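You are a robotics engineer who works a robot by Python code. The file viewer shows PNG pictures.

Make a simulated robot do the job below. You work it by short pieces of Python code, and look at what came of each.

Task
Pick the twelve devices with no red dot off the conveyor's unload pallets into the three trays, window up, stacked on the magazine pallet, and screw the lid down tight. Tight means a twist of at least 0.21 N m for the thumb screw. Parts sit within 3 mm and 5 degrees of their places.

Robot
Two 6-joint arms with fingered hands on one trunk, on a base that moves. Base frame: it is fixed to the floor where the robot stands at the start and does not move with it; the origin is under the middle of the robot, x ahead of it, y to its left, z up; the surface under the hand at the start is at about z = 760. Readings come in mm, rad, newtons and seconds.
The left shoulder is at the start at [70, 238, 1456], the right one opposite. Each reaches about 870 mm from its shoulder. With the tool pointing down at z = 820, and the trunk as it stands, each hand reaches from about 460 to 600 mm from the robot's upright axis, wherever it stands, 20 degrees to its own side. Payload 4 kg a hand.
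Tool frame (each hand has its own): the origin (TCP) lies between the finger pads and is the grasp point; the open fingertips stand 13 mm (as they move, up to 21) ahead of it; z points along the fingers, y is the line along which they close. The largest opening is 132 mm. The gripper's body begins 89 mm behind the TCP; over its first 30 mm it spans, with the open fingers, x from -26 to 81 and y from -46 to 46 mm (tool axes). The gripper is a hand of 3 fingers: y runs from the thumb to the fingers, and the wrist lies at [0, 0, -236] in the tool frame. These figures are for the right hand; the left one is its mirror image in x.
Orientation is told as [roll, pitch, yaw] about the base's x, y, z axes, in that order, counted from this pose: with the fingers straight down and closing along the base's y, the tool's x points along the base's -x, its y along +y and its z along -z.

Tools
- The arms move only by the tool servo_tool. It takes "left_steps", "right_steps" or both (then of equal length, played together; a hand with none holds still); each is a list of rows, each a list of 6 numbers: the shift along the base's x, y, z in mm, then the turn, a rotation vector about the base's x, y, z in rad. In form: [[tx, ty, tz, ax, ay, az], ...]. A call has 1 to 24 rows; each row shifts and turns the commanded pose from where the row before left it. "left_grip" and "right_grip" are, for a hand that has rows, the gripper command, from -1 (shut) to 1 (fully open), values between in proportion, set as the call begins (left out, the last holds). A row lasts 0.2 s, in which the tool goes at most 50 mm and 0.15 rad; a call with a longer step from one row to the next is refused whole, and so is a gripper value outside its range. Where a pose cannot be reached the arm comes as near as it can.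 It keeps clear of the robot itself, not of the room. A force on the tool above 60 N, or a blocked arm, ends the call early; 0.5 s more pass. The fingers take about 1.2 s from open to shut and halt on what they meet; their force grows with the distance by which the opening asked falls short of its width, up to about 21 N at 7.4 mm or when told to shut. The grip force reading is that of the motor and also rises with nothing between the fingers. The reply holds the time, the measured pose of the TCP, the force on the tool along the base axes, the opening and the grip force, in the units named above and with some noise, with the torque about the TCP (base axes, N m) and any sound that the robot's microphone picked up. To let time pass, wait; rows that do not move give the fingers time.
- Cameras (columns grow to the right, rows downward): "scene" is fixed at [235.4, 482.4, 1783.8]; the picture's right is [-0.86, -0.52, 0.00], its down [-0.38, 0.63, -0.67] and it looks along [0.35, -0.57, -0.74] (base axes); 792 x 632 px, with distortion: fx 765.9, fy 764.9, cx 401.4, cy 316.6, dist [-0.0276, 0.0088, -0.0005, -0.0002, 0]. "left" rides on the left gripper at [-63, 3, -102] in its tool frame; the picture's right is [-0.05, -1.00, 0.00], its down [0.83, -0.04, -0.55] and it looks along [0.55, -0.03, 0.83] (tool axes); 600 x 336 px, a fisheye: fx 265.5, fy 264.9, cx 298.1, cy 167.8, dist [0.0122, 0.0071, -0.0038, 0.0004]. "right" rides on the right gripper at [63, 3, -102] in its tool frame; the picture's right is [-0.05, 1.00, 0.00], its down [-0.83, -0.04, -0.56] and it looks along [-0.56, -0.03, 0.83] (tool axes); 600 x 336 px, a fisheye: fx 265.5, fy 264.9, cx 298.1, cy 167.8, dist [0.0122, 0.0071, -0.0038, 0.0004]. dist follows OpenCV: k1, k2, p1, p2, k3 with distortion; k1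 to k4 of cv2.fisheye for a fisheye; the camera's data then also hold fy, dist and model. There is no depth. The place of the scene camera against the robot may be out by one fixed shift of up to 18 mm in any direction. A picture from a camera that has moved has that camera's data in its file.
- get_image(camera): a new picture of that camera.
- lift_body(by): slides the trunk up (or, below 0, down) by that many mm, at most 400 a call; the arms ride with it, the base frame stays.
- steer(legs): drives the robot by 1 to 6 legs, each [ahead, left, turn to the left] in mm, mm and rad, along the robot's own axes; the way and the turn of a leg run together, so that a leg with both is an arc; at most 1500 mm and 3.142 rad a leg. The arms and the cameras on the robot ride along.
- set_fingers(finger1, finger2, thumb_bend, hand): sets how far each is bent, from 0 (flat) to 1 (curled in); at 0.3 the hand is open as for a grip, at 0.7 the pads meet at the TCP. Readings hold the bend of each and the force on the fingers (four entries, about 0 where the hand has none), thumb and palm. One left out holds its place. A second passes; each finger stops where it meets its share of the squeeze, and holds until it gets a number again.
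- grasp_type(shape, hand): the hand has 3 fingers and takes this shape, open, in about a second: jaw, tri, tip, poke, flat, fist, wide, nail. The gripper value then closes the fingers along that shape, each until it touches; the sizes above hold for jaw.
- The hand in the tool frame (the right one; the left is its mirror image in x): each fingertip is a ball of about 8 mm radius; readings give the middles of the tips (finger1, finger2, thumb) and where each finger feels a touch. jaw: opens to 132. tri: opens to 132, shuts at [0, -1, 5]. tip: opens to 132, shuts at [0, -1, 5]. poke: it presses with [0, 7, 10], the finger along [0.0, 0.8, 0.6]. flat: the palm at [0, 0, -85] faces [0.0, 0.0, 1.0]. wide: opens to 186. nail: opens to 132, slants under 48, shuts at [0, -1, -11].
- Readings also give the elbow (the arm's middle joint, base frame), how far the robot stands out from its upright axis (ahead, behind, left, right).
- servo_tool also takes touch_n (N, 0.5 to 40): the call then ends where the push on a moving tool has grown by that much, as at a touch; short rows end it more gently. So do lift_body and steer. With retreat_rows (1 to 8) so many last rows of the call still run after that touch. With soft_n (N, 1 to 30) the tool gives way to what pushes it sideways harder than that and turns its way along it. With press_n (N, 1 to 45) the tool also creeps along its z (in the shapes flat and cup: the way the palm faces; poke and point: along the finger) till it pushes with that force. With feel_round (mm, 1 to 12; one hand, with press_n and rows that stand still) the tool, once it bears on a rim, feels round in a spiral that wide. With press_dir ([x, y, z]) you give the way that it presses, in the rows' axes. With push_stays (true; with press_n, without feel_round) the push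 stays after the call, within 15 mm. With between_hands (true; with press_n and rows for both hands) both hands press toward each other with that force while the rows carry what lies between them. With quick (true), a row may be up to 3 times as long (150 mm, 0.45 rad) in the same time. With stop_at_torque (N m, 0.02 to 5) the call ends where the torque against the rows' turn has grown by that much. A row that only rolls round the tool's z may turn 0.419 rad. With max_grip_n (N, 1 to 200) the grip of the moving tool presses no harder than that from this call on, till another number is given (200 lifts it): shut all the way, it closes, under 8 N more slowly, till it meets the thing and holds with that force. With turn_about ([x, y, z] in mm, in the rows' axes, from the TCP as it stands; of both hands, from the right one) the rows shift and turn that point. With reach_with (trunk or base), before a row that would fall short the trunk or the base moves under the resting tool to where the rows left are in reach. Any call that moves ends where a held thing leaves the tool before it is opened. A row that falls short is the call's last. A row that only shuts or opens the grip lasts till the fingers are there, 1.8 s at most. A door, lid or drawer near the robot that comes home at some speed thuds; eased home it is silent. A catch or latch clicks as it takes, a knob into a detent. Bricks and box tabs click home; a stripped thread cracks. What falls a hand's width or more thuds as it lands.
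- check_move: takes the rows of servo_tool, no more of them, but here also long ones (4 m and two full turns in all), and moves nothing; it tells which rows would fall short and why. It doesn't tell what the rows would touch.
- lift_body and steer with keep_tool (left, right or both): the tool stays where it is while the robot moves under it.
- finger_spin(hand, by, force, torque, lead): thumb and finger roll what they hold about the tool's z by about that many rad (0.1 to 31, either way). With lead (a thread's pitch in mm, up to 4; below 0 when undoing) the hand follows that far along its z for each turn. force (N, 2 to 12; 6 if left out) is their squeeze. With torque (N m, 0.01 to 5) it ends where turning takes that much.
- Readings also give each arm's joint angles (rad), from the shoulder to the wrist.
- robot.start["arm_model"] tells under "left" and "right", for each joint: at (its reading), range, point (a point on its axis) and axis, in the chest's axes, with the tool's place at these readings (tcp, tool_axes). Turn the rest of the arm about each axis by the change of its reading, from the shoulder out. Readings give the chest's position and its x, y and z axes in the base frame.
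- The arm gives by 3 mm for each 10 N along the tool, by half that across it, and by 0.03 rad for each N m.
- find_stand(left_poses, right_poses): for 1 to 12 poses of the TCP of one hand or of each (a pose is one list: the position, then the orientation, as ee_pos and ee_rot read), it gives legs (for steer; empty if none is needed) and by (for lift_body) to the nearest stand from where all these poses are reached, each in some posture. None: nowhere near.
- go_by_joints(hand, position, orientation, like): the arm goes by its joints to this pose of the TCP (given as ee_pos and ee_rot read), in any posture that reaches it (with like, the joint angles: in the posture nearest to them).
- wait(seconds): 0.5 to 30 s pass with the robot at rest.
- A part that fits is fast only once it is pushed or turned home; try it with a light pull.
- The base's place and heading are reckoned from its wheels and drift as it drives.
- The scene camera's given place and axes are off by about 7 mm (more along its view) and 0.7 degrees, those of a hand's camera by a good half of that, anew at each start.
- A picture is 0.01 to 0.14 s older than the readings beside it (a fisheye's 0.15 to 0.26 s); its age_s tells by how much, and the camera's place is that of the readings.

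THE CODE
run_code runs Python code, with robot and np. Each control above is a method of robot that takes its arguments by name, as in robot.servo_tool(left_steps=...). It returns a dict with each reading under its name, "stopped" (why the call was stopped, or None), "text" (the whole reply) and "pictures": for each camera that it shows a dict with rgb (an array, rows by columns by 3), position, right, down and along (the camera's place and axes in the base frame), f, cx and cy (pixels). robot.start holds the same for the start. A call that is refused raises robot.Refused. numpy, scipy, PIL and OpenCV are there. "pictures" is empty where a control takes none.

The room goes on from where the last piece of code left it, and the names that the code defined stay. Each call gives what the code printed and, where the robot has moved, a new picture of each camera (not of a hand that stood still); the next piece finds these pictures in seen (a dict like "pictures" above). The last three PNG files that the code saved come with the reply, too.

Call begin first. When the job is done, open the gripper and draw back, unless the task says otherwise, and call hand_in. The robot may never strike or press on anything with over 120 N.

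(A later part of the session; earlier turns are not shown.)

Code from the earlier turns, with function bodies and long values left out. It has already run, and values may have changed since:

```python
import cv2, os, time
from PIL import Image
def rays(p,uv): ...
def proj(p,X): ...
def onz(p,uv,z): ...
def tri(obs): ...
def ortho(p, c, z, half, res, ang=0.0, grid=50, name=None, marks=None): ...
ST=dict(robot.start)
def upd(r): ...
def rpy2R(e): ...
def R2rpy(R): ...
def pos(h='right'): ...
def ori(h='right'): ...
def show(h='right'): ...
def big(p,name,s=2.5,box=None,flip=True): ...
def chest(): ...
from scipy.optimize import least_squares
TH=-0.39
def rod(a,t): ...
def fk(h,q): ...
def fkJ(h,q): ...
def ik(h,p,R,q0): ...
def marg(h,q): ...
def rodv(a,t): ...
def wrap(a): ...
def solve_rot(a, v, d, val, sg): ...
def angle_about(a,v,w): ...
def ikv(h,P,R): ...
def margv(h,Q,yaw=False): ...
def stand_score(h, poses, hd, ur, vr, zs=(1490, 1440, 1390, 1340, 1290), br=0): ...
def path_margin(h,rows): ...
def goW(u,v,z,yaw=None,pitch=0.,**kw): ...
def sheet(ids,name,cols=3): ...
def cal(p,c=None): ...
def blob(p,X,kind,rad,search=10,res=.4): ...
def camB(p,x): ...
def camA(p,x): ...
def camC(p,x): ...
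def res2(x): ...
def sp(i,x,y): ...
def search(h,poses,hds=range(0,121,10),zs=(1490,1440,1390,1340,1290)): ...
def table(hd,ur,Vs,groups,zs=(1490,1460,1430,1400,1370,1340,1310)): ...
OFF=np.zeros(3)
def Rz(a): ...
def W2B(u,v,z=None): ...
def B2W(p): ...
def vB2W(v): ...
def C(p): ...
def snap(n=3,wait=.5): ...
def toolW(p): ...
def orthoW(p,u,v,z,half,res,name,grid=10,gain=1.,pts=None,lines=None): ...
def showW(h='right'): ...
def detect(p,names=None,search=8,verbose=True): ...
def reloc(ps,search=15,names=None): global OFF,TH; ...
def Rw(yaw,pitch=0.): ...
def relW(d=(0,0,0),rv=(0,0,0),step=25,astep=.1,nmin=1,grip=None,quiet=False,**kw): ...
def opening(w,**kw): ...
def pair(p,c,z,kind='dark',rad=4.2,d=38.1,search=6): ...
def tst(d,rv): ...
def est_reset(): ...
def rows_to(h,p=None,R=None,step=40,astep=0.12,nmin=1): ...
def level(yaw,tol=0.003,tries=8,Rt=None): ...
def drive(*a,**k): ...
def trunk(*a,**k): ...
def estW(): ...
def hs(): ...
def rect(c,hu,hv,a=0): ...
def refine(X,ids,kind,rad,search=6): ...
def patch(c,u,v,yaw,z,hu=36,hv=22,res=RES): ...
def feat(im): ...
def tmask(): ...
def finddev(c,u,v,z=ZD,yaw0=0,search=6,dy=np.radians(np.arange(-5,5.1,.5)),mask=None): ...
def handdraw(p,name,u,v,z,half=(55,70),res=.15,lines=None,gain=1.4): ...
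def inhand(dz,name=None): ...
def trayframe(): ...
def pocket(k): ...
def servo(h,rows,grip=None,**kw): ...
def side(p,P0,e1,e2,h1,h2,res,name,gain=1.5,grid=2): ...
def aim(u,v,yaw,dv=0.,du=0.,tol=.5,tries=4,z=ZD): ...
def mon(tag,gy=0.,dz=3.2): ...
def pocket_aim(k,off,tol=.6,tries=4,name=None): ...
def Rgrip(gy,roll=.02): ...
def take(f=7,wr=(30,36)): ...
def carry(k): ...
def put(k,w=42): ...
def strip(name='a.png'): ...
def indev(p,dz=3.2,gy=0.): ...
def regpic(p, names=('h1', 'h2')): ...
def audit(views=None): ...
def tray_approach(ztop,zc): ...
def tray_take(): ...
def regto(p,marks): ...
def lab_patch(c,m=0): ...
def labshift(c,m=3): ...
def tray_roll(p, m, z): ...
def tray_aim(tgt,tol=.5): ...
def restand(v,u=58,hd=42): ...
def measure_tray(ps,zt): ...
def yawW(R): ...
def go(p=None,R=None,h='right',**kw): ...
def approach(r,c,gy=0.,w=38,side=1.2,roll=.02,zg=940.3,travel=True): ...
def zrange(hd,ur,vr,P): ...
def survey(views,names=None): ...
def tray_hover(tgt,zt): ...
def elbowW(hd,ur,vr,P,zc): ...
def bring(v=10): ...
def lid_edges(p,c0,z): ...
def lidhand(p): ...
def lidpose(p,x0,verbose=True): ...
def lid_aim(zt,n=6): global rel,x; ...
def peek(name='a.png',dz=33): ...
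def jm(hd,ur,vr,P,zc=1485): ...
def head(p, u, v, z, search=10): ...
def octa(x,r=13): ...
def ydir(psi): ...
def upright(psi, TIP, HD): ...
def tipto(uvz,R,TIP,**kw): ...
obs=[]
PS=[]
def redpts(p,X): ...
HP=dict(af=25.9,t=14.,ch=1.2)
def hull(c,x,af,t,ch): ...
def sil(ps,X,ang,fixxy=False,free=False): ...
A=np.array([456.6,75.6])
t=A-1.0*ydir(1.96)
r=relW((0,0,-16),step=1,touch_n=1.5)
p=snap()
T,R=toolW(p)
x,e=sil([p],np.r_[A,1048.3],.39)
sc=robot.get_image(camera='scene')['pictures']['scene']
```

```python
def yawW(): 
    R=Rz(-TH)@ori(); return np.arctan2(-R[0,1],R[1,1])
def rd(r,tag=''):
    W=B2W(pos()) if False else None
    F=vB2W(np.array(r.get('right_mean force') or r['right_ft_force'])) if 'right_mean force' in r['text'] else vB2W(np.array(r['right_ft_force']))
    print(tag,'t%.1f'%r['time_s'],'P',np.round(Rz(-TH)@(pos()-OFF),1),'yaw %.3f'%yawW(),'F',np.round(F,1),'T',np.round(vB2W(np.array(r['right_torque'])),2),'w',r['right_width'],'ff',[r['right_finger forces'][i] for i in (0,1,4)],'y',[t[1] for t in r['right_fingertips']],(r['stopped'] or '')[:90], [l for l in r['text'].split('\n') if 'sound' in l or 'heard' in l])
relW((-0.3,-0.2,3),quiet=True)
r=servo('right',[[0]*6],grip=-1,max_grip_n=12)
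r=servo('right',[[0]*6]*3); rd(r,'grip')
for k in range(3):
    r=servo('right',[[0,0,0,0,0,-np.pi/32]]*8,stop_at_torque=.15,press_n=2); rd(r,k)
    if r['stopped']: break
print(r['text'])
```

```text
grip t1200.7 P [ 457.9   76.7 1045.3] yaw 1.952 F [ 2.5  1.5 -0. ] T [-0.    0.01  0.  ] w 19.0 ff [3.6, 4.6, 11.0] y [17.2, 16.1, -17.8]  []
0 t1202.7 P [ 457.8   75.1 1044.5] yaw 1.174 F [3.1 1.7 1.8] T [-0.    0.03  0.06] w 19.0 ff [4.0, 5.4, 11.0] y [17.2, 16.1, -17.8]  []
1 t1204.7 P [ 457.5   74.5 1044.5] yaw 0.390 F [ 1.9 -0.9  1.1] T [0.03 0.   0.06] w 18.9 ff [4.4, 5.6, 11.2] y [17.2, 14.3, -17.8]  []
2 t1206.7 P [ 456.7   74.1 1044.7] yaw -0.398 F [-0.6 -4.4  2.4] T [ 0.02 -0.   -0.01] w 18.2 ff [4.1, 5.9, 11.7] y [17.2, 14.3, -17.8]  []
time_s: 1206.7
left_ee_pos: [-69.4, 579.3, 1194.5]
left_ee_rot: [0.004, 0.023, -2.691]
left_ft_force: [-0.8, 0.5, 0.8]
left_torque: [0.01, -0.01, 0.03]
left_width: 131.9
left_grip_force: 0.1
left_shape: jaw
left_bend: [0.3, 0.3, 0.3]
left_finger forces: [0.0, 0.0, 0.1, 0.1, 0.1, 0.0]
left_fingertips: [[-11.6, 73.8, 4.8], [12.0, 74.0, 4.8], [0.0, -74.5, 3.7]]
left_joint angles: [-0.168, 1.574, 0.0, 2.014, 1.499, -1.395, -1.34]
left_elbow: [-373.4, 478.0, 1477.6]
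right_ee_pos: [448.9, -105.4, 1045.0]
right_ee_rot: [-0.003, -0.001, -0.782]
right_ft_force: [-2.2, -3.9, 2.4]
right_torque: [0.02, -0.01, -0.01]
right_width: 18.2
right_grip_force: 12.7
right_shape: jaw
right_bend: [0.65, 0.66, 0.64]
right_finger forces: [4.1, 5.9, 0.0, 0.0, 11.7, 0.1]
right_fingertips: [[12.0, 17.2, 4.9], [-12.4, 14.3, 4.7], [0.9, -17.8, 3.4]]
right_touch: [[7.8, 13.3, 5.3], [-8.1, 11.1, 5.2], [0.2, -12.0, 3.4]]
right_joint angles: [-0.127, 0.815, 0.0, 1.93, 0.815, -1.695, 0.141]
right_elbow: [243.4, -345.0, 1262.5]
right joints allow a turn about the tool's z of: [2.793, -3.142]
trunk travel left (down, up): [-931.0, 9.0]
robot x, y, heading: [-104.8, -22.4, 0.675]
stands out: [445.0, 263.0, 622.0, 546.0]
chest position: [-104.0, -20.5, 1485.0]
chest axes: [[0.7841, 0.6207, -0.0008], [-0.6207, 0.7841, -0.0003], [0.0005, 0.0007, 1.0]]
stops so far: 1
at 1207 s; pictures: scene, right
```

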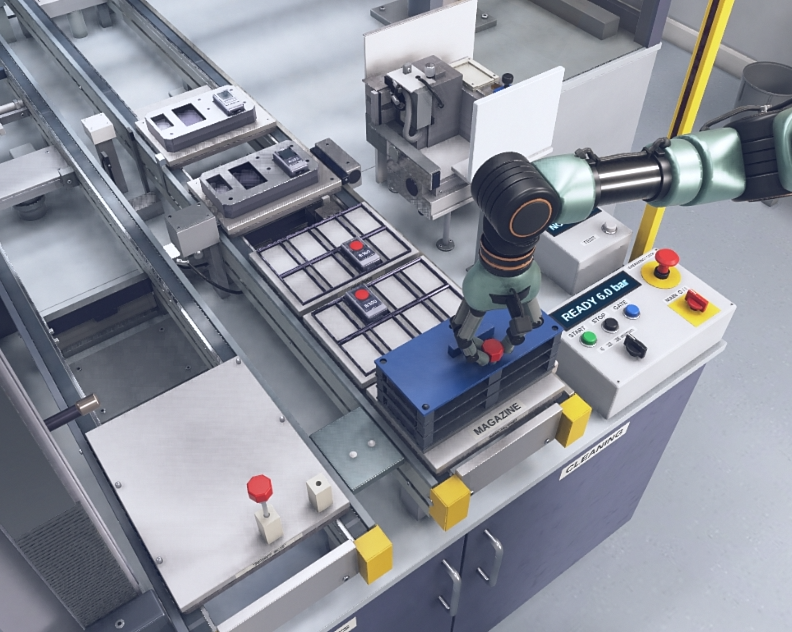

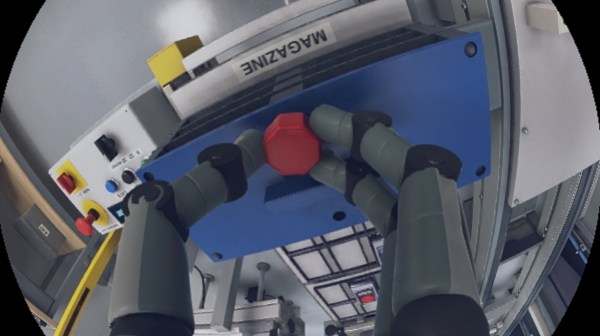

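```python
def turn(d,rate=.14,yc=1.8,dz=0.,**kw):
    n=int(np.ceil(abs(d)/rate-1e-6)); ps=yawW()+d*np.arange(n+1)/n
    P=np.array([-yc*ydir(a) for a in ps]); rows=[list(Rz(TH)@np.r_[P[i+1]-P[i],dz/n])+[0,0,d/n] for i in range(n)]
    for i in range(0,n,24):
        r=servo('right',rows[i:i+24],**kw)
        if r['stopped']: break
    return r
est_reset()
relW(np.r_[-1.0*ydir(yawW()),0],quiet=True)
for k in range(3):
    r=turn(-np.pi/4,.1,stop_at_torque=.15,press_n=2); rd(r,k)
    if r['stopped']: break
est_reset()
opening(31)
p=snap(); T,R=toolW(p); x,e=sil([p],np.r_[A,1047.5],.39); print(T,x,e,'tool',R.T@(x[:3]-T))
big(p,'a.png',4.0,box=(200,40,400,220))
```

```text
0 t1209.2 P [ 454.9   74.8 1043.3] yaw -1.185 F [-1.2 -3.3  2.8] T [ 0.02 -0.    0.05] w 18.2 ff [4.6, 6.9, 11.0] y [17.2, 16.5, -17.8]  []
1 t1211.2 P [ 454.6   76.8 1043.6] yaw -1.968 F [-2.4 -5.5  2.7] T [-0.06  0.03  0.  ] w 19.6 ff [5.2, 9.1, 10.4] y [17.4, 16.5, -17.3]  []
2 t1213.2 P [ 456.1   78.1 1042.6] yaw -2.752 F [-1.6 -2.2  2.1] T [-0.01  0.01  0.04] w 19.6 ff [6.4, 8.8, 9.7] y [18.1, 16.5, -17.0]  []
[ 455.06   78.9  1042.23] [ 456.05   76.79 1047.15    0.43] 0.16575973878134675 tool [ 0.12  2.35 -4.91]
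at 1216 s; pictures: scene, right, a.png
```

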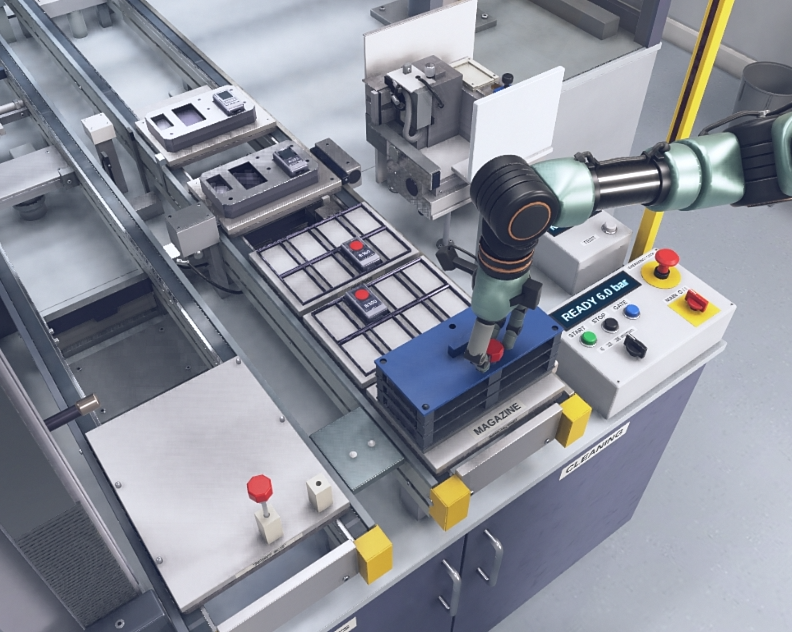

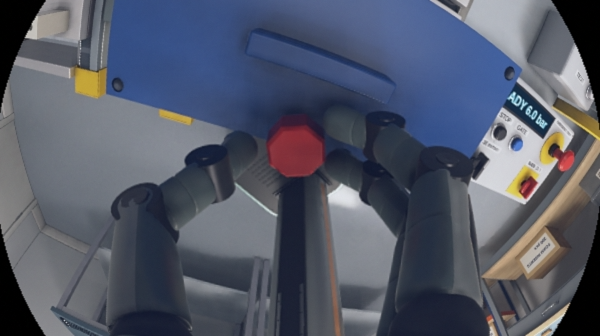

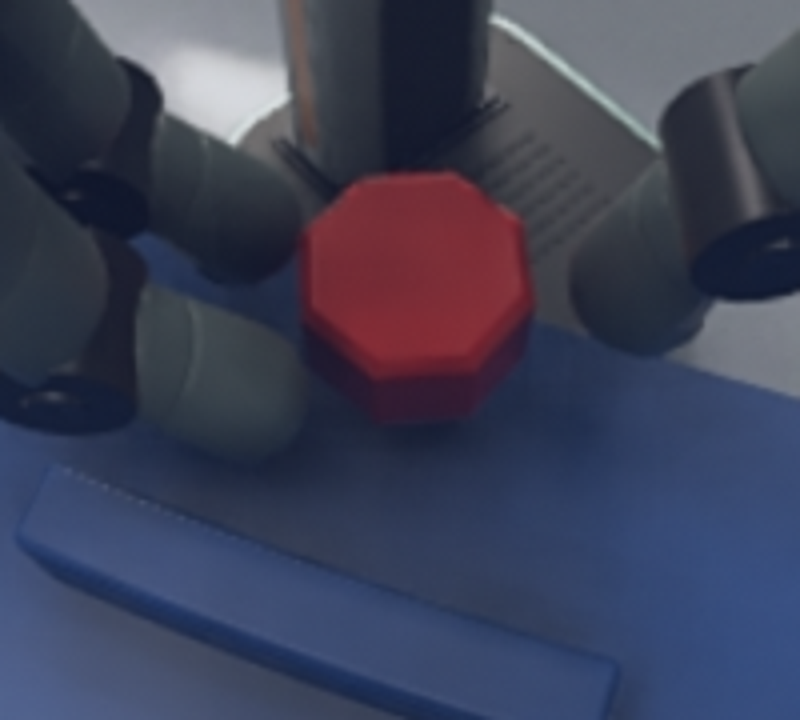

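```python
def yawW(R=None):
    R=Rz(-TH)@(ori() if R is None else R); y=np.arctan2(-R[0,1],R[1,1]); return y-2*np.pi if y>2.7 else y
HS=dict(A=np.array([456.1,76.2]),top=1047.2,ang=.43,turns=.75)
def meas():
    p=snap(); T,R=toolW(p); x,e=sil([p],np.r_[HS['A'],HS['top']],HS['ang']); x[3]%=np.pi/4
    print('  head',x,'res %.2f'%e,'tool',R.T@(x[:3]-T)); return p,x,T
def regrip(ps0,zmin=1043.5,force=12,yc=1.6):
    A=HS['A']
    opening(36); relW((0,0,7),quiet=True)
    ps=HS['ang']+np.pi/4*np.round((ps0-HS['ang'])/(np.pi/4))
    t=A-yc*ydir(ps); goW(t[0],t[1],max(zmin,HS['top']-3.5)+7,ps,quiet=True)
    opening(31)
    p,x,T=meas()
    HS['A']=.6*A+.4*x[:2]; HS['top']=x[2]; HS['ang']=x[3]
    ps=x[3]+np.pi/4*np.round((ps-x[3])/(np.pi/4))
    t=HS['A']-yc*ydir(ps); goW(t[0],t[1],max(zmin,HS['top']-3.5),ps,quiet=True,step=5)
    r=servo('right',[[0]*6],grip=-1,max_grip_n=force); r=servo('right',[[0]*6]*3); rd(r,' grip')
    return r
def stroke(n=6,pitch=1.,tq=.15,rate=.12,zmin=1042.8):
    y0=yawW()
    for k in range(0,n,2):
        m=min(2,n-k); dz=-pitch*m/8 if pos()[2]-OFF[2]>zmin else 0
        r=turn(-m*np.pi/4,rate,yc=1.6,dz=dz,stop_at_torque=tq); rd(r,' turn')
        if r['stopped']: break
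    d=yawW()-y0; HS['turns']-=d/2/np.pi; HS['ang']=(HS['ang']+d)%(np.pi/4); print(' turns %.2f'%HS['turns'])
    return r
for i in range(2):
    regrip(1.96); r=stroke()
    if r['stopped']: break
```

```text
head [ 456.64   76.24 1047.3     0.42] res 0.12 tool [0.49 1.06 4.2 ]
 grip t1230.5 P [ 456.6   76.4 1044.4] yaw 1.989 F [-0.2 -0.6 -0.2] T [-0.    0.01  0.  ] w 17.5 ff [5.8, 5.0, 10.5] y [17.1, 16.6, -18.3]  []
 turn t1233.7 P [ 458.4   75.2 1043.9] yaw 0.423 F [2.4 0.4 0.1] T [0.04 0.01 0.03] w 17.6 ff [6.1, 6.0, 11.3] y [16.7, 14.6, -18.3]  []
 turn t1236.8 P [ 455.7   74.3 1043.9] yaw -1.151 F [ 2.1 -1.8  0.2] T [ 0.01 -0.04  0.04] w 17.5 ff [6.5, 7.0, 10.0] y [16.7, 16.0, -18.3]  []
 turn t1239.9 P [ 455.3   77.9 1043.9] yaw -2.724 F [ 2.1 -3.3  0.6] T [-0.04 -0.03  0.01] w 16.5 ff [8.3, 8.1, 8.8] y [16.7, 16.0, -16.8]  []
 turns 1.50
  head [ 456.22   75.91 1046.55    0.44] res 0.15 tool [0.86 2.02 5.3 ]
 grip t1255.1 P [ 459.    76.2 1044. ] yaw 2.006 F [ 0.3 -0.4 -0.1] T [ 0.02  0.02 -0.01] w 17.9 ff [4.9, 2.9, 7.8] y [16.2, 17.9, -18.1]  []
 turn t1258.4 P [ 457.8   74.3 1044. ] yaw 0.435 F [ 0.6 -2.   0.1] T [-0.    0.01  0.01] w 17.9 ff [6.1, 3.7, 9.6] y [16.2, 15.8, -18.1]  []
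 turn t1261.7 P [ 454.6   74.2 1043.4] yaw -1.134 F [ 1.6 -0.8 -0.2] T [ 0.01 -0.02  0.03] w 17.2 ff [6.9, 5.4, 9.4] y [16.2, 16.4, -18.1]  []
 turn t1264.9 P [ 456.5   77.2 1042.9] yaw -2.702 F [ 0.6 -1.3  0.6] T [-0.01 -0.   -0.01] w 16.7 ff [6.8, 4.8, 7.5] y [16.2, 16.4, -17.1]  []
 turns 2.25
at 1265 s; pictures: scene, right
```

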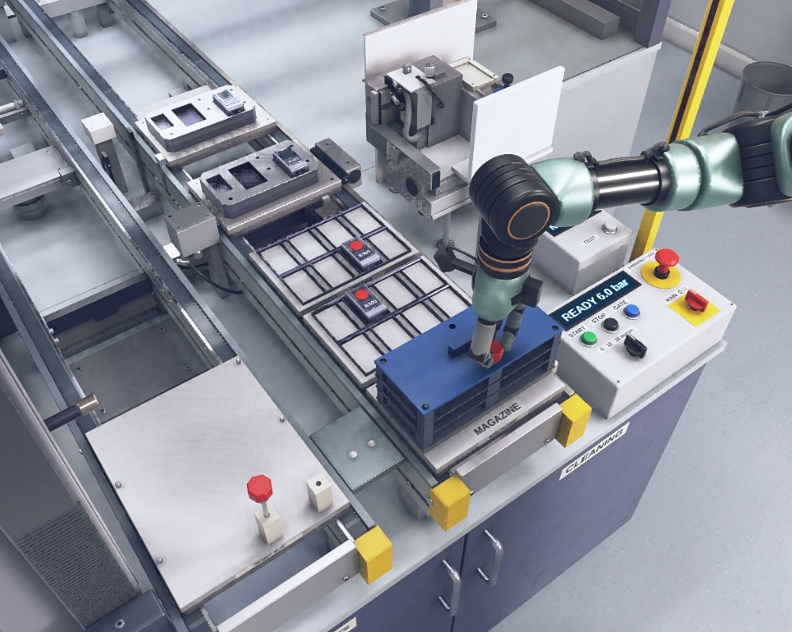

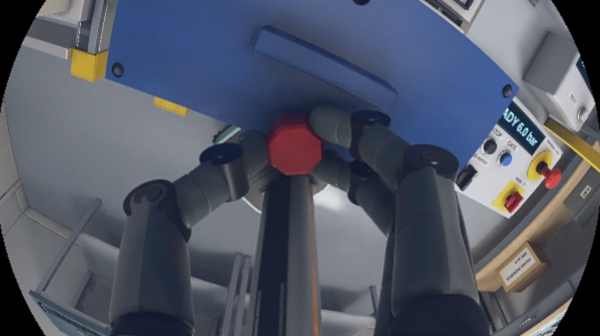

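```python
for i in range(3):
    regrip(1.96); r=stroke(rate=.1)
    if r['stopped']: break
sc=robot.get_image(camera='scene')['pictures']['scene']
Image.fromarray(sc['rgb']).crop((440,300,540,400)).resize((800,800),Image.BICUBIC).save('c.png')
```

```text
head [ 456.92   75.82 1045.71    0.48] res 0.14 tool [0.3  1.48 5.57]
 grip t1279.5 P [ 458.3   77.7 1043.2] yaw 2.057 F [-0.2 -0.1 -0. ] T [-0.03  0.02 -0.02] w 16.9 ff [4.3, 3.5, 7.7] y [18.0, 17.0, -16.9]  []
 turn t1283.1 P [ 457.4   73.7 1042.8] yaw 0.486 F [-0.3 -2.3  0.1] T [0.04 0.04 0.03] w 17.6 ff [6.5, 4.6, 10.6] y [17.6, 17.0, -16.9]  []
 turn t1286.6 P [ 455.2   75.  1044.1] yaw -1.081 F [ 0.1  0.  -0.3] T [ 0.02 -0.    0.07] w 16.6 ff [5.9, 4.7, 8.6] y [17.6, 17.0, -17.9]  []
 turn t1290.3 P [ 455.4   77.4 1043.6] yaw -2.647 F [-2.1  0.7  0.2] T [-0.02  0.01  0.02] w 16.2 ff [6.0, 4.9, 8.3] y [17.6, 17.0, -16.9]  []
 turns 3.00
  head [ 456.28   76.33 1045.88    0.52] res 0.15 tool [-0.12  1.51  6.18]
 grip t1304.6 P [ 458.6   76.6 1043.7] yaw 2.091 F [-0.4 -0.1 -0.5] T [-0.04  0.02  0.02] w 18.3 ff [4.2, 3.5, 7.1] y [16.3, 17.3, -18.1]  []
 turn t1308.2 P [ 457.8   74.7 1041.4] yaw 0.523 F [-0.7 -1.   0.3] T [-0.   -0.02  0.06] w 17.4 ff [5.3, 4.0, 8.5] y [16.3, 17.3, -18.1]  []
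 turn t1311.7 P [ 454.7   74.4 1043. ] yaw -1.049 F [-1.7  0.6  0. ] T [ 0.04 -0.    0.04] w 17.8 ff [7.3, 5.0, 11.0] y [15.6, 17.3, -18.1]  []
 turn t1315.3 P [ 456.2   76.9 1042.6] yaw -2.621 F [-2.4  0.2 -0.7] T [0.   0.04 0.04] w 17.7 ff [6.0, 5.0, 10.2] y [16.6, 17.3, -18.1]  []
 turns 3.75
  head [ 456.45   76.86 1044.19    0.56] res 0.24 tool [0.78 2.11 6.24]
 grip t1330.1 P [ 457.6   78.3 1042.5] yaw 2.132 F [-0.2  0.2 -0.3] T [0.02 0.03 0.01] w 19.5 ff [3.4, 3.7, 7.1] y [20.1, 15.9, -17.6]  []
 turn t1333.7 P [ 458.6   75.8 1043.8] yaw 0.563 F [ 3.  -0.2  0.4] T [ 0.04 -0.01  0.01] w 18.4 ff [5.2, 5.0, 11.2] y [18.0, 14.8, -17.6]  []
 turn t1338.3 P [ 455.4   73.3 1042.1] yaw -1.002 F [ 1.8 -3.5  0.8] T [ 0.03 -0.01  0.16] w 18.9 ff [7.1, 6.1, 11.4] y [18.0, 16.0, -17.6]  []
 turn t1341.8 P [ 456.2   79.3 1042.2] yaw -2.576 F [1.9 1.5 0.3] T [-0.03 -0.    0.32] w 20.4 ff [10.5, 7.3, 11.7] y [17.0, 17.8, -17.4]  []
 turns 4.50
at 1342 s; pictures: scene, right, c.png
```

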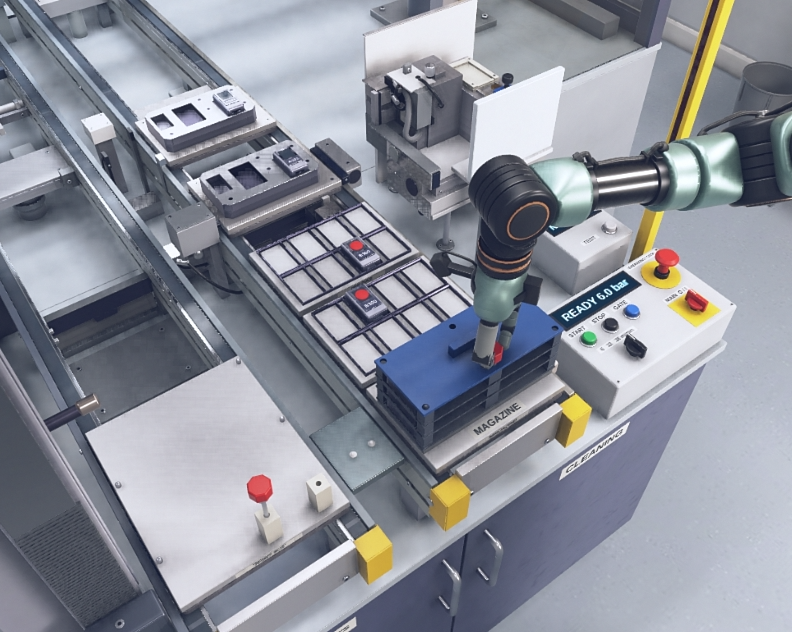

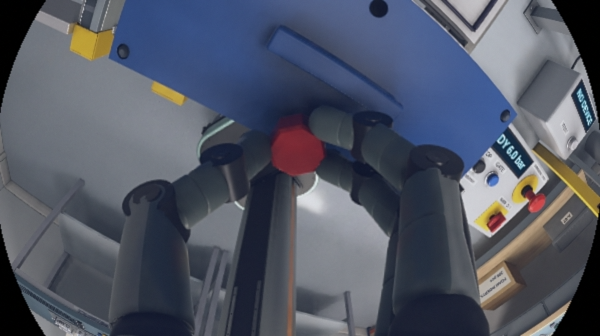

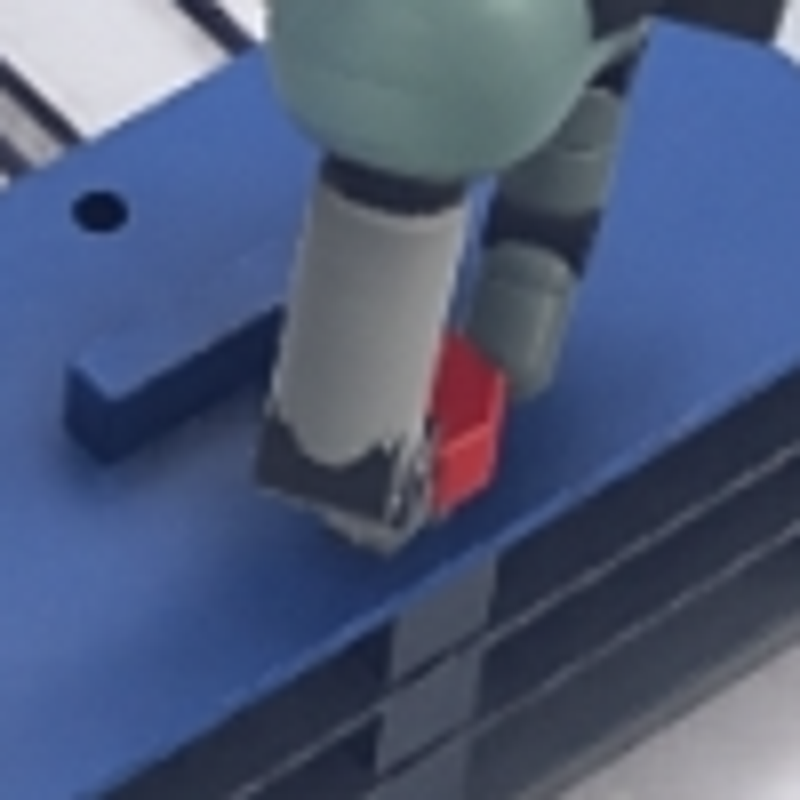

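```python
print(r['text'][-900:])
def tq(n=8):
    o=[]
    for i in range(n):
        r=upd(robot.wait(seconds=.5)); o.append(np.r_[vB2W(np.array(r['right_torque'])),vB2W(np.array(r['right_mean force']))])
    o=np.array(o); print('Tz',o[:,2].round(2).tolist(),'mean T',o.mean(0)[:3].round(3).tolist(),'F',o.mean(0)[3:].round(1).tolist()); return o.mean(0)
m=tq(10); print(ST['right_touch'],ST['right_fingertips'])
p=snap(); big(p,'a.png',4.0,box=(200,40,400,220))
```

```text
bow: [-373.4, 478.0, 1477.6]
right_ee_pos: [450.4, -100.4, 1042.5]
right_ee_rot: [0.002, -0.005, -2.96]
right_ft_force: [2.3, 0.7, 0.3]
right_torque: [-0.03, 0.01, 0.32]
right_width: 20.4
right_grip_force: 12.1
right_shape: jaw
right_bend: [0.65, 0.64, 0.65]
right_finger forces: [10.5, 7.3, 0.0, 0.0, 11.7, 0.0]
right_fingertips: [[12.3, 17.0, 4.5], [-11.2, 17.8, 5.1], [-0.1, -17.4, 3.1]]
right_touch: [[6.7, 13.9, 3.8], [-8.1, 14.5, 5.5], [1.0, -10.6, 2.5]]
right_joint angles: [-0.12, 0.798, 0.0, 1.93, 0.801, -1.703, 2.316]
right_elbow: [239.8, -342.5, 1258.9]
right joints allow a turn about the tool's z of: [0.698, -5.236]
trunk travel left (down, up): [-931.0, 9.0]
robot x, y, heading: [-104.7, -22.4, 0.675]
stands out: [466.0, 263.0, 622.0, 543.0]
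chest position: [-102.3, -17.8, 1485.5]
chest axes: [[0.784, 0.6207, -0.0023], [-0.6207, 0.784, 0.0], [0.0018, 0.0014, 1.0]]
stops so far: 1
Tz [0.3, 0.27, 0.32, 0.3, 0.28, 0.29, 0.27, 0.29, 0.27, 0.3] mean T [0.002, -0.019, 0.289] F [2.2, 1.9, -0.0]
[[6.5, 14.1, 3.6], [-8.1, 14.5, 4.6], [0.7, -9.5, 3.7]] [[12.3, 17.0, 4.5], [-11.2, 17.8, 5.1], [-0.1, -17.4, 3.1]]
at 1347 s; pictures: scene, a.png
```

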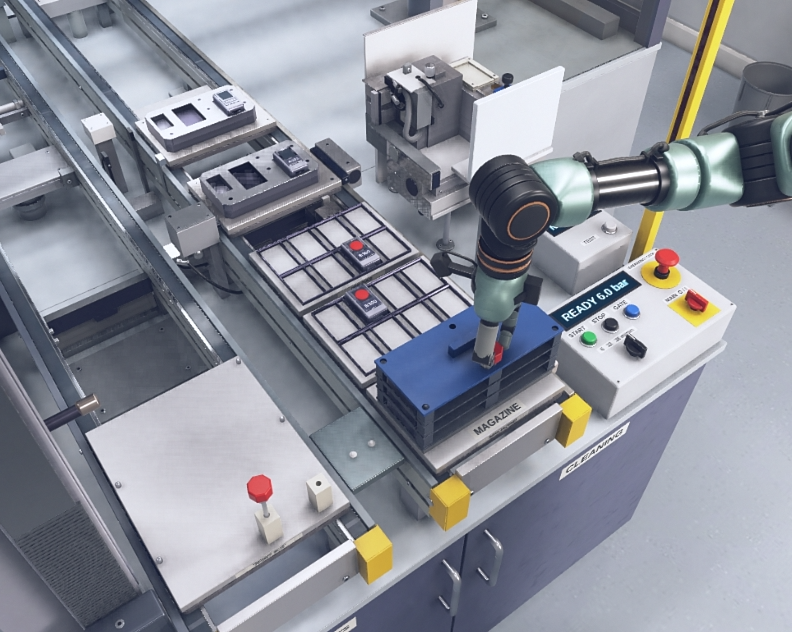

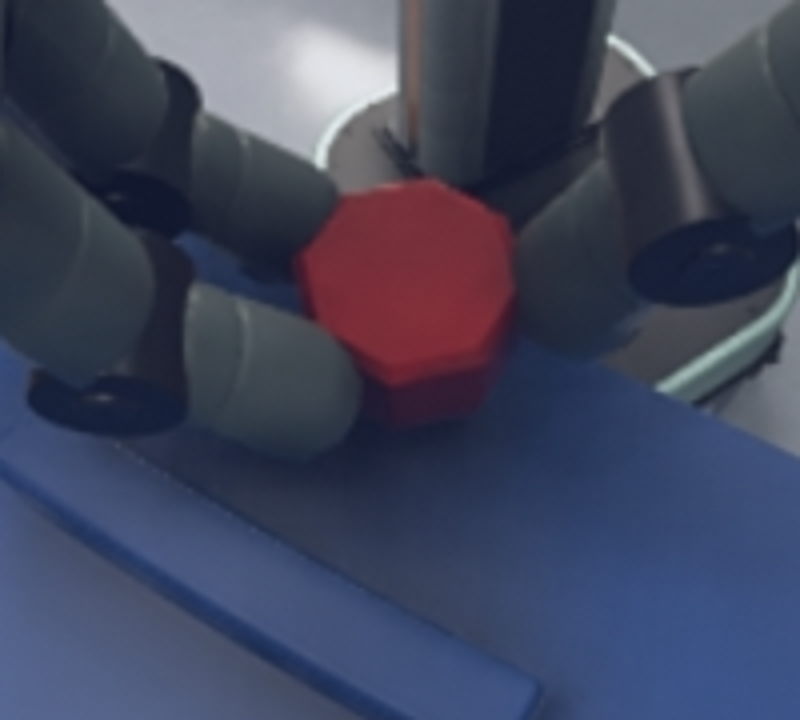

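```python
opening(34); r=servo('right',[[0]*6]*3); rd(r,'open')
p,x,T=meas(); SEAT1=x.copy()
relW((0,0,30),step=10)
goW(462,76,1095,-1.18)
m0=tq(6)
x_,y_,a=ST['robot x, y, heading']; b=B2W([x_,y_]); print(b)
drive(b[0],b[1]+326,a-TH)
p=snap(); big(p,'a.png',2)
```

```text
open t1349.3 P [ 456.    78.2 1043.3] yaw -2.581 F [-0.1  0.1 -0.1] T [ 0.   -0.01  0.  ] w 34.2 ff [0.0, 0.0, 0.0] y [24.6, 24.8, -26.1]  []
  head [ 455.22   75.45 1045.06    0.76] res 0.14 tool [-1.    2.4  -0.45]
W [ 456.2   78.6 1073.6] rp [0.0, -0.003] yawW -2.583 F [ 0.6  0.  -0.7] w 34.2 gf 0.0 j [-0.1, 0.88, 0.0, 1.98, 0.89, -1.73, 2.39]
W [ 461.2   77.3 1094.6] rp [-0.005, -0.002] yawW -1.179 F [-0.4 -0.1  0. ] w 34.2 gf 0.1 j [-0.09, 0.96, 0.0, 2.01, 0.98, -1.73, 1.02]
Tz [0.01, 0.04, -0.01, 0.05, 0.03, -0.04] mean T [-0.016, -0.001, 0.013] F [0.0, -0.1, 0.2]
[-87.68 -56.39]
base [-90.45 272.01] 60.16796031720192 None
W [ 460.5  401.1 1092.9] rp [-0.005, -0.003] yawW -1.184 F [-0.4  0.   0.7] w 34.2 gf 0.0 j [-0.09, 0.96, 0.0, 2.0, 0.98, -1.73, 1.02]
at 1360 s; pictures: scene, right, left, a.png
```

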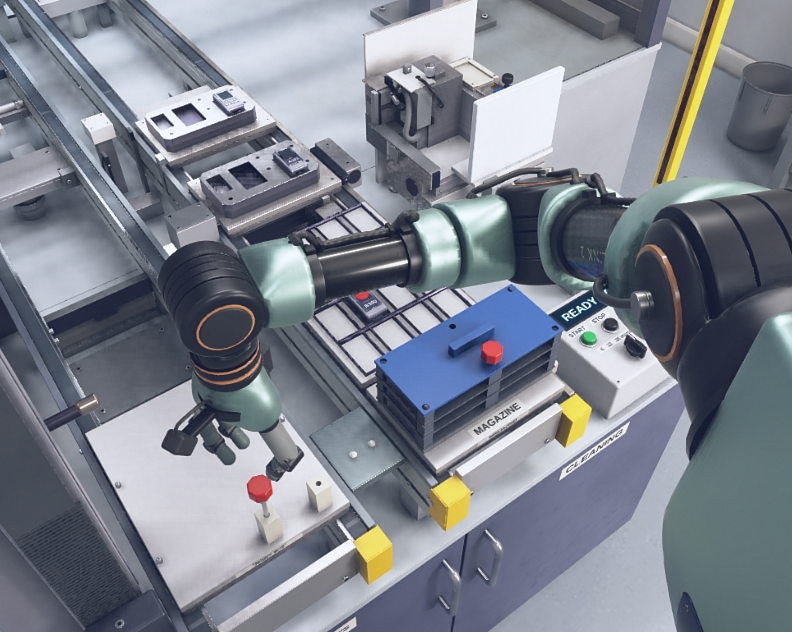

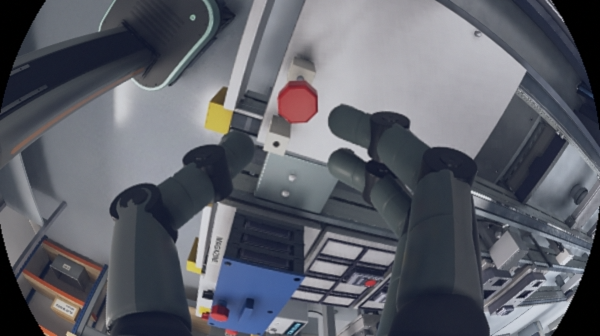

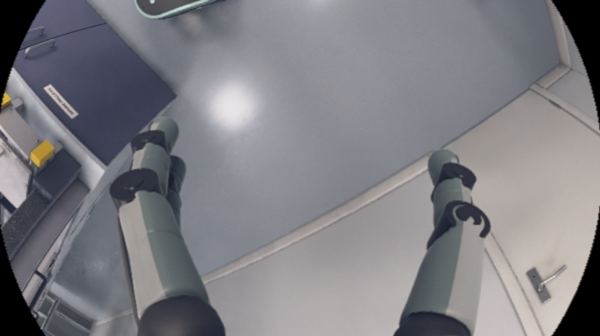

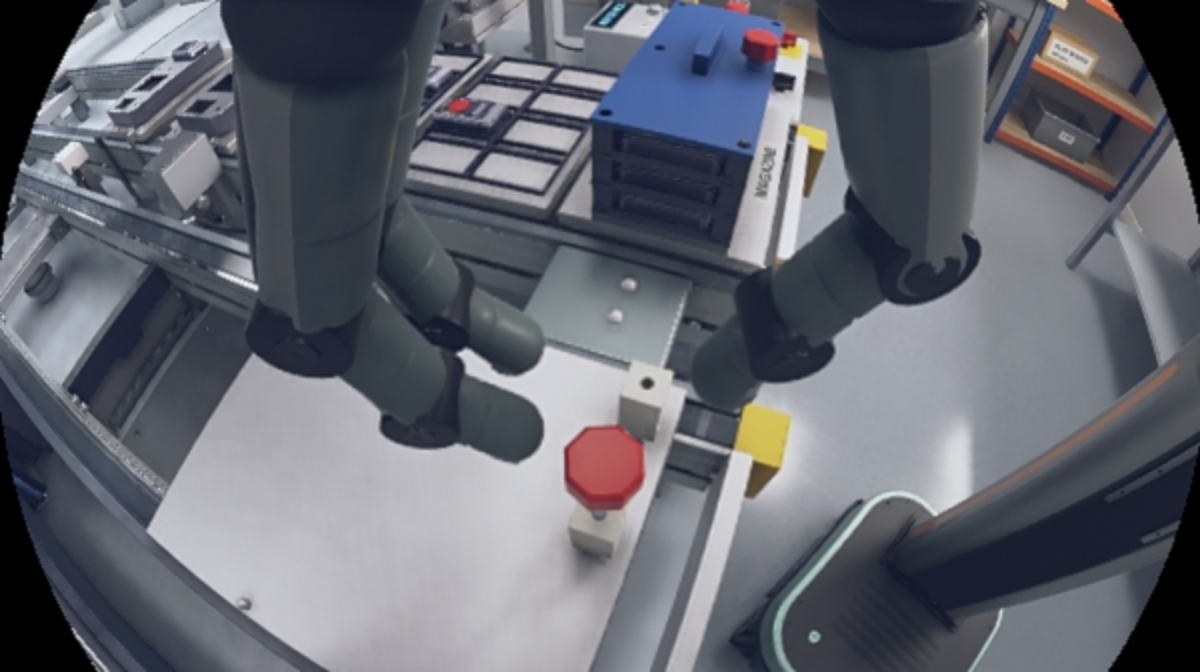

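```python
HS=dict(A=np.array([460.,402.]),top=1040.,ang=.39,turns=0)
x,e=sil([p],np.r_[HS['A'],1040],.39); print(x,e)
opening(42)
psi=-3*np.pi/8
t=x[:2]-1.8*ydir(psi); goW(t[0],t[1],1058,psi); level(psi)
p,x,T=meas()
psi=x[3]-np.pi/2
t=x[:2]-1.8*ydir(psi); goW(t[0],t[1],1037.2,psi,step=8); level(psi)
p,x,T=meas(); print(ST['right_fingertips'])
big(p,'a.png',4.0,box=(200,60,400,240))
```

```text
[ 462.11  402.3  1041.3     0.38] 0.12740465509791932
W [ 460.6  401.1 1061. ] rp [0.0, 0.003] yawW -1.174 F [ 0.3  0.2 -0.6] w 41.5 gf 0.1 j [-0.11, 0.86, 0.0, 1.95, 0.87, -1.7, 0.94]
level 7 [-0.0018, -0.0008, -0.0058]
  head [ 461.98  401.56 1042.67    0.38] res 0.16 tool [ 0.58  1.29 18.68]
W [ 460.3  398.9 1037.7] rp [-0.002, -0.007] yawW -1.193 F [ 0.7 -0.1 -0.7] w 41.5 gf 0.0 j [-0.12, 0.79, 0.0, 1.9, 0.79, -1.69, 0.91]
level 1 [0.0015, 0.0017, -0.0013]
  head [ 462.09  401.36 1041.1     0.39] res 0.14 tool [-0.23  1.88 -2.84]
[[11.9, 28.4, 5.4], [-12.0, 28.8, 5.8], [-0.8, -29.9, 3.8]]
at 1369 s; pictures: scene, right, a.png
```

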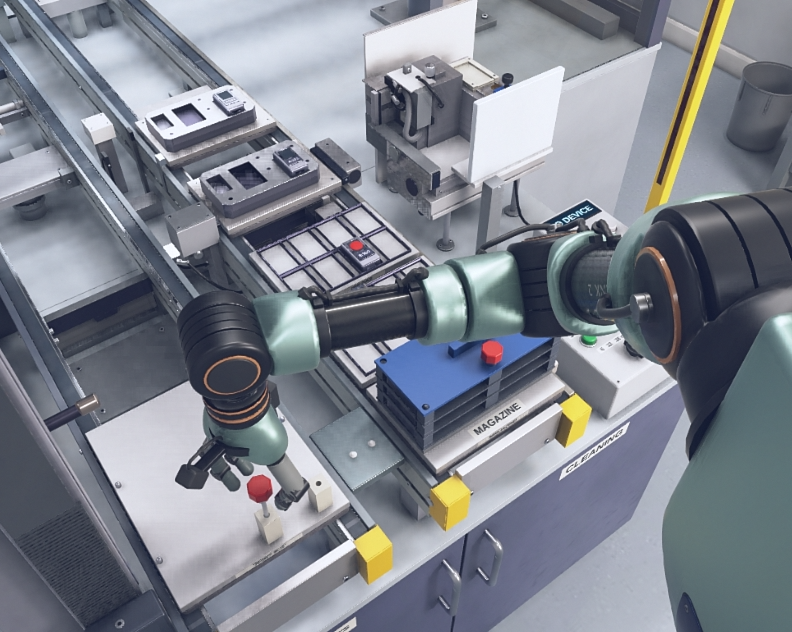

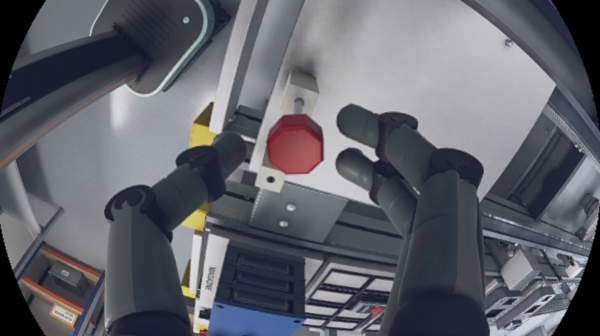

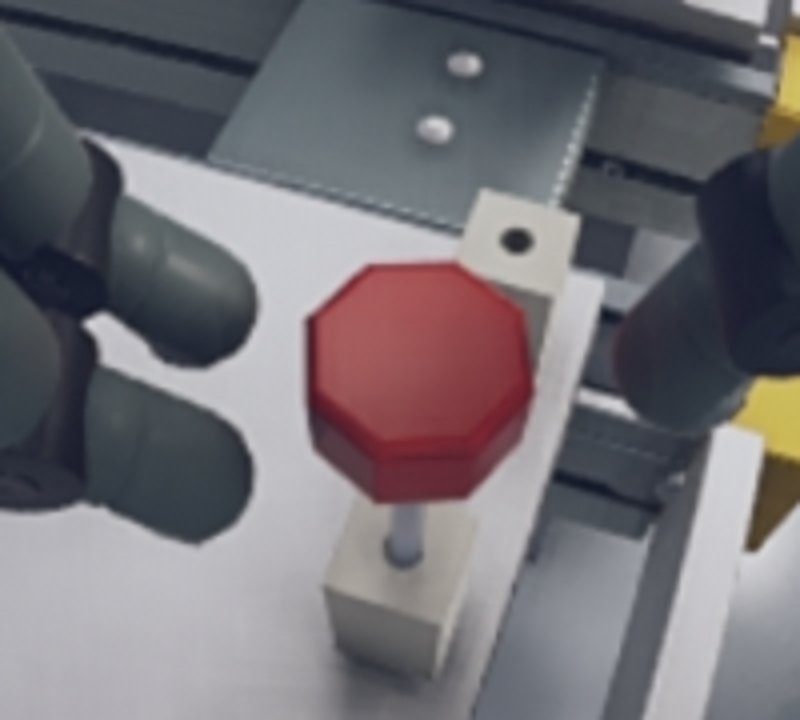

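```python
r=servo('right',[[0]*6],grip=-1,max_grip_n=15)
r=servo('right',[[0]*6]*3); rd(r,'grip'); print(r['right_touch'])
ok=all(t is not None for t in r['right_touch']) and 16<r['right_width']<23
if ok:
    for k in range(4):
        r=relW((0,0,16),step=5,touch_n=6,quiet=True); rd(r)
        if r['stopped']: break
    if not r['stopped']:
        goW(462,400,1146,None,step=15)
p=snap(); showW(); print(ST['right_touch'])
big(p,'a.png',5.0,box=(220,40,380,200))
sc=robot.get_image(camera='scene')['pictures']['scene']
Image.fromarray(sc['rgb']).crop((180,380,320,560)).resize((840,1080),Image.BICUBIC).save('b.png')
```

```text
grip t1371.2 P [ 461.2  400.7 1037.2] yaw -1.190 F [ 0.4 -0.4 -0.3] T [ 0.02 -0.01  0.05] w 18.6 ff [3.5, 5.6, 9.0] y [18.7, 15.9, -17.2]  []
[[6.5, 12.9, 5.8], [-6.4, 12.4, 6.0], [-0.1, -10.8, 3.4]]
 t1372.8 P [ 461.4  398.9 1054.1] yaw -1.190 F [0.6 0.8 0. ] T [-0.03 -0.03  0.  ] w 18.4 ff [3.6, 5.6, 8.9] y [18.7, 16.5, -17.2]  []
 t1374.0 P [ 460.7  400.5 1069.6] yaw -1.190 F [-0.5  0.1 -1.3] T [ 0.02 -0.02  0.03] w 18.4 ff [3.6, 5.6, 9.1] y [18.7, 16.5, -17.2]  []
 t1375.2 P [ 460.6  401.8 1085.3] yaw -1.190 F [-0.4  0.2 -0.8] T [0.01 0.01 0.01] w 18.3 ff [3.7, 5.6, 8.9] y [18.7, 16.5, -17.2]  []
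 t1376.5 P [ 460.   400.8 1100. ] yaw -1.190 F [ 0.2 -0.9  0.2] T [-0.    0.01  0.  ] w 18.4 ff [4.2, 5.6, 9.7] y [18.7, 16.5, -17.2]  []
W [ 463.3  400.1 1145.2] rp [0.001, 0.0] yawW -1.190 F [-0.4 -0.6 -0.3] w 18.4 gf 10.7 j [-0.06, 1.14, 0.0, 2.07, 1.16, -1.72, 1.13]
W [ 463.2  399.8 1144.7] rp [-0.001, 0.0] yawW -1.190 F [0.6 0.3 0.4] w 18.4 gf 10.0 j [-0.06, 1.13, 0.0, 2.07, 1.16, -1.72, 1.12]
[[7.3, 12.7, 5.1], [-7.0, 11.7, 6.0], [-0.1, -10.9, 3.5]]
at 1378 s; pictures: scene, right, a.png, b.png
```

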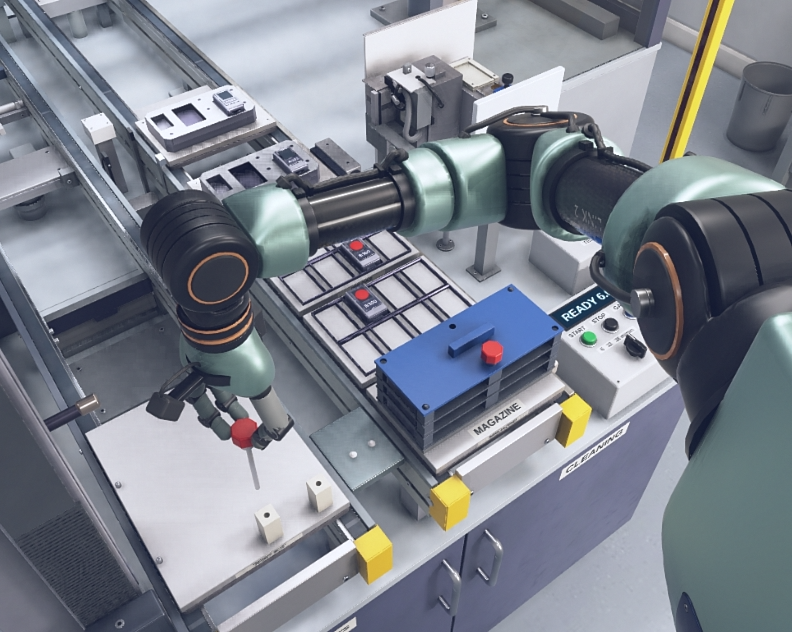

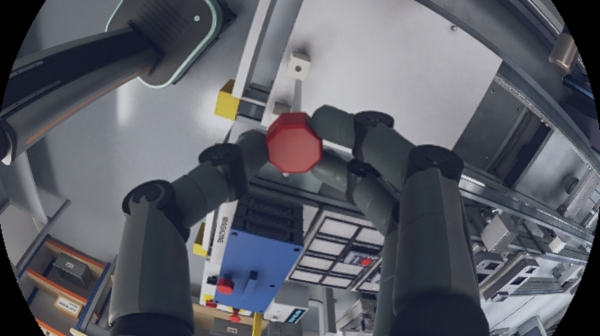

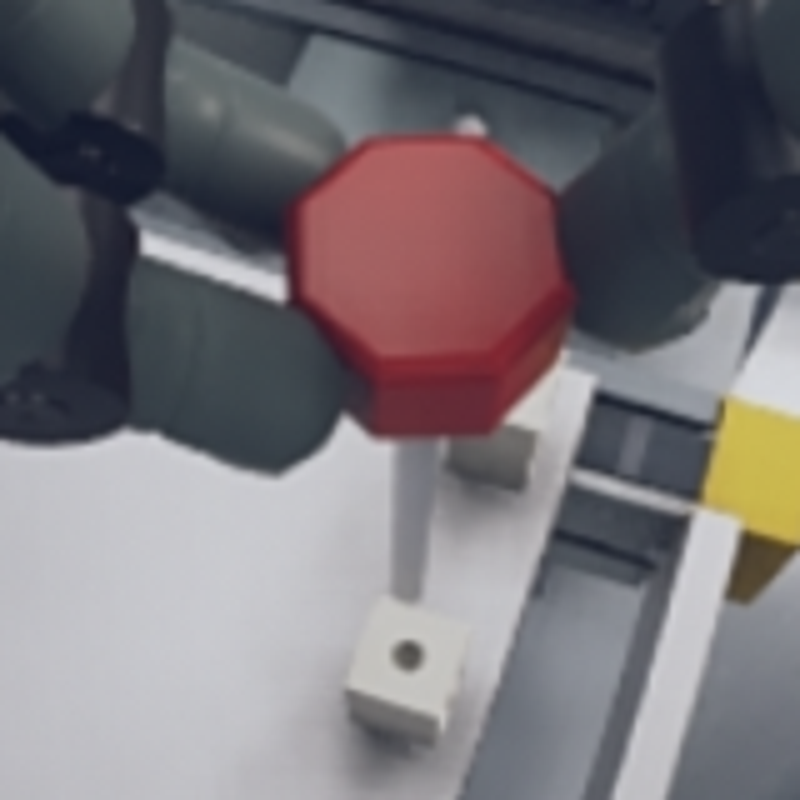

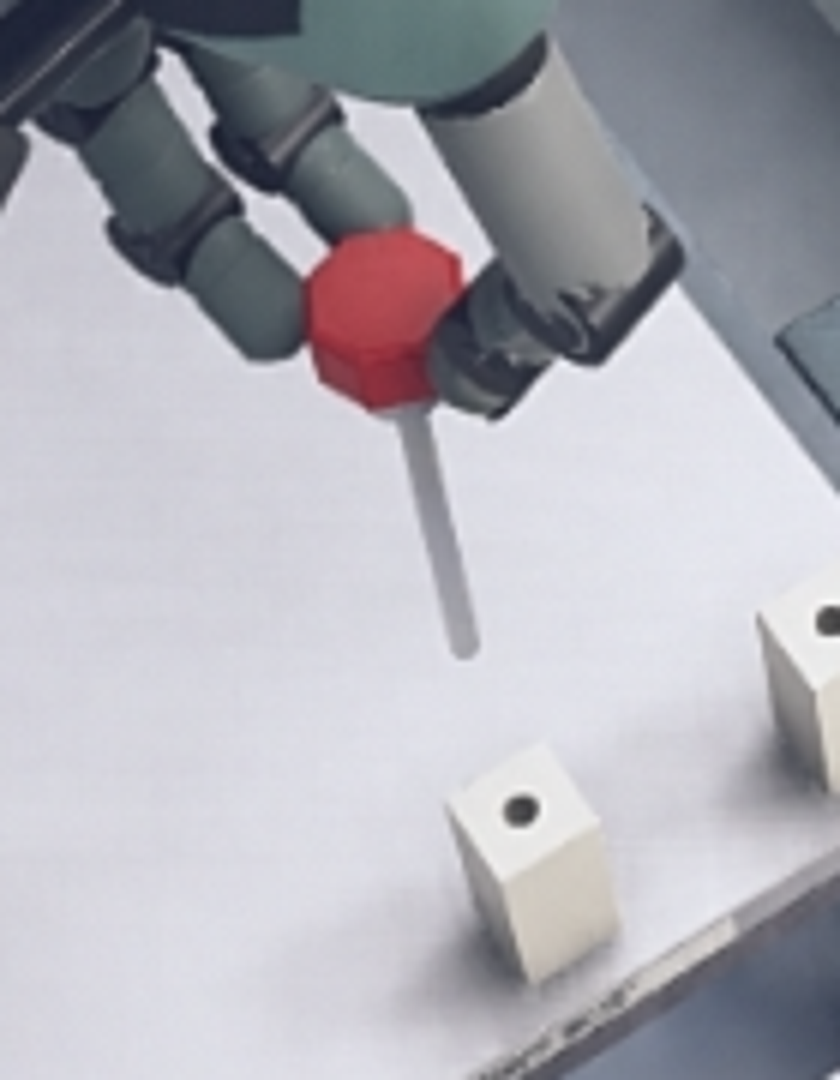

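```python
x_,y_,a=ST['robot x, y, heading']; b=B2W([x_,y_])
drive(b[0]+8,b[1]-170,a-TH)
W=Rz(-TH)@(pos()-OFF)
goW(531,W[1],1146,None,step=15)
p=snap(); detect(p,['r1','r2','h1'],15)
big(p,'a.png',5.0,box=(220,40,380,200))
T,R=toolW(p); print(sil([p],T+[0,0,3],.39))
```

```text
base [-82.93  98.37] 59.99607297866267 None
W [ 470.1  227.5 1144.7] rp [-0.001, 0.002] yawW -1.190 F [-0.1 -0.6 -0.8] w 18.4 gf 10.0 j [-0.06, 1.13, 0.0, 2.07, 1.16, -1.72, 1.12]
W [ 530.7  230.5 1147.9] rp [-0.003, 0.002] yawW -1.190 F [0.2 0.2 0. ] w 18.4 gf 10.5 j [0.04, 1.11, 0.0, 1.86, 1.14, -1.74, 0.93]
pic 326  h1(-1.6,-0.6)
(array([ 531.6 ,  231.32, 1150.36,    0.38]), np.float64(0.2575351757770932))
at 1382 s; pictures: scene, right, left, a.png
```

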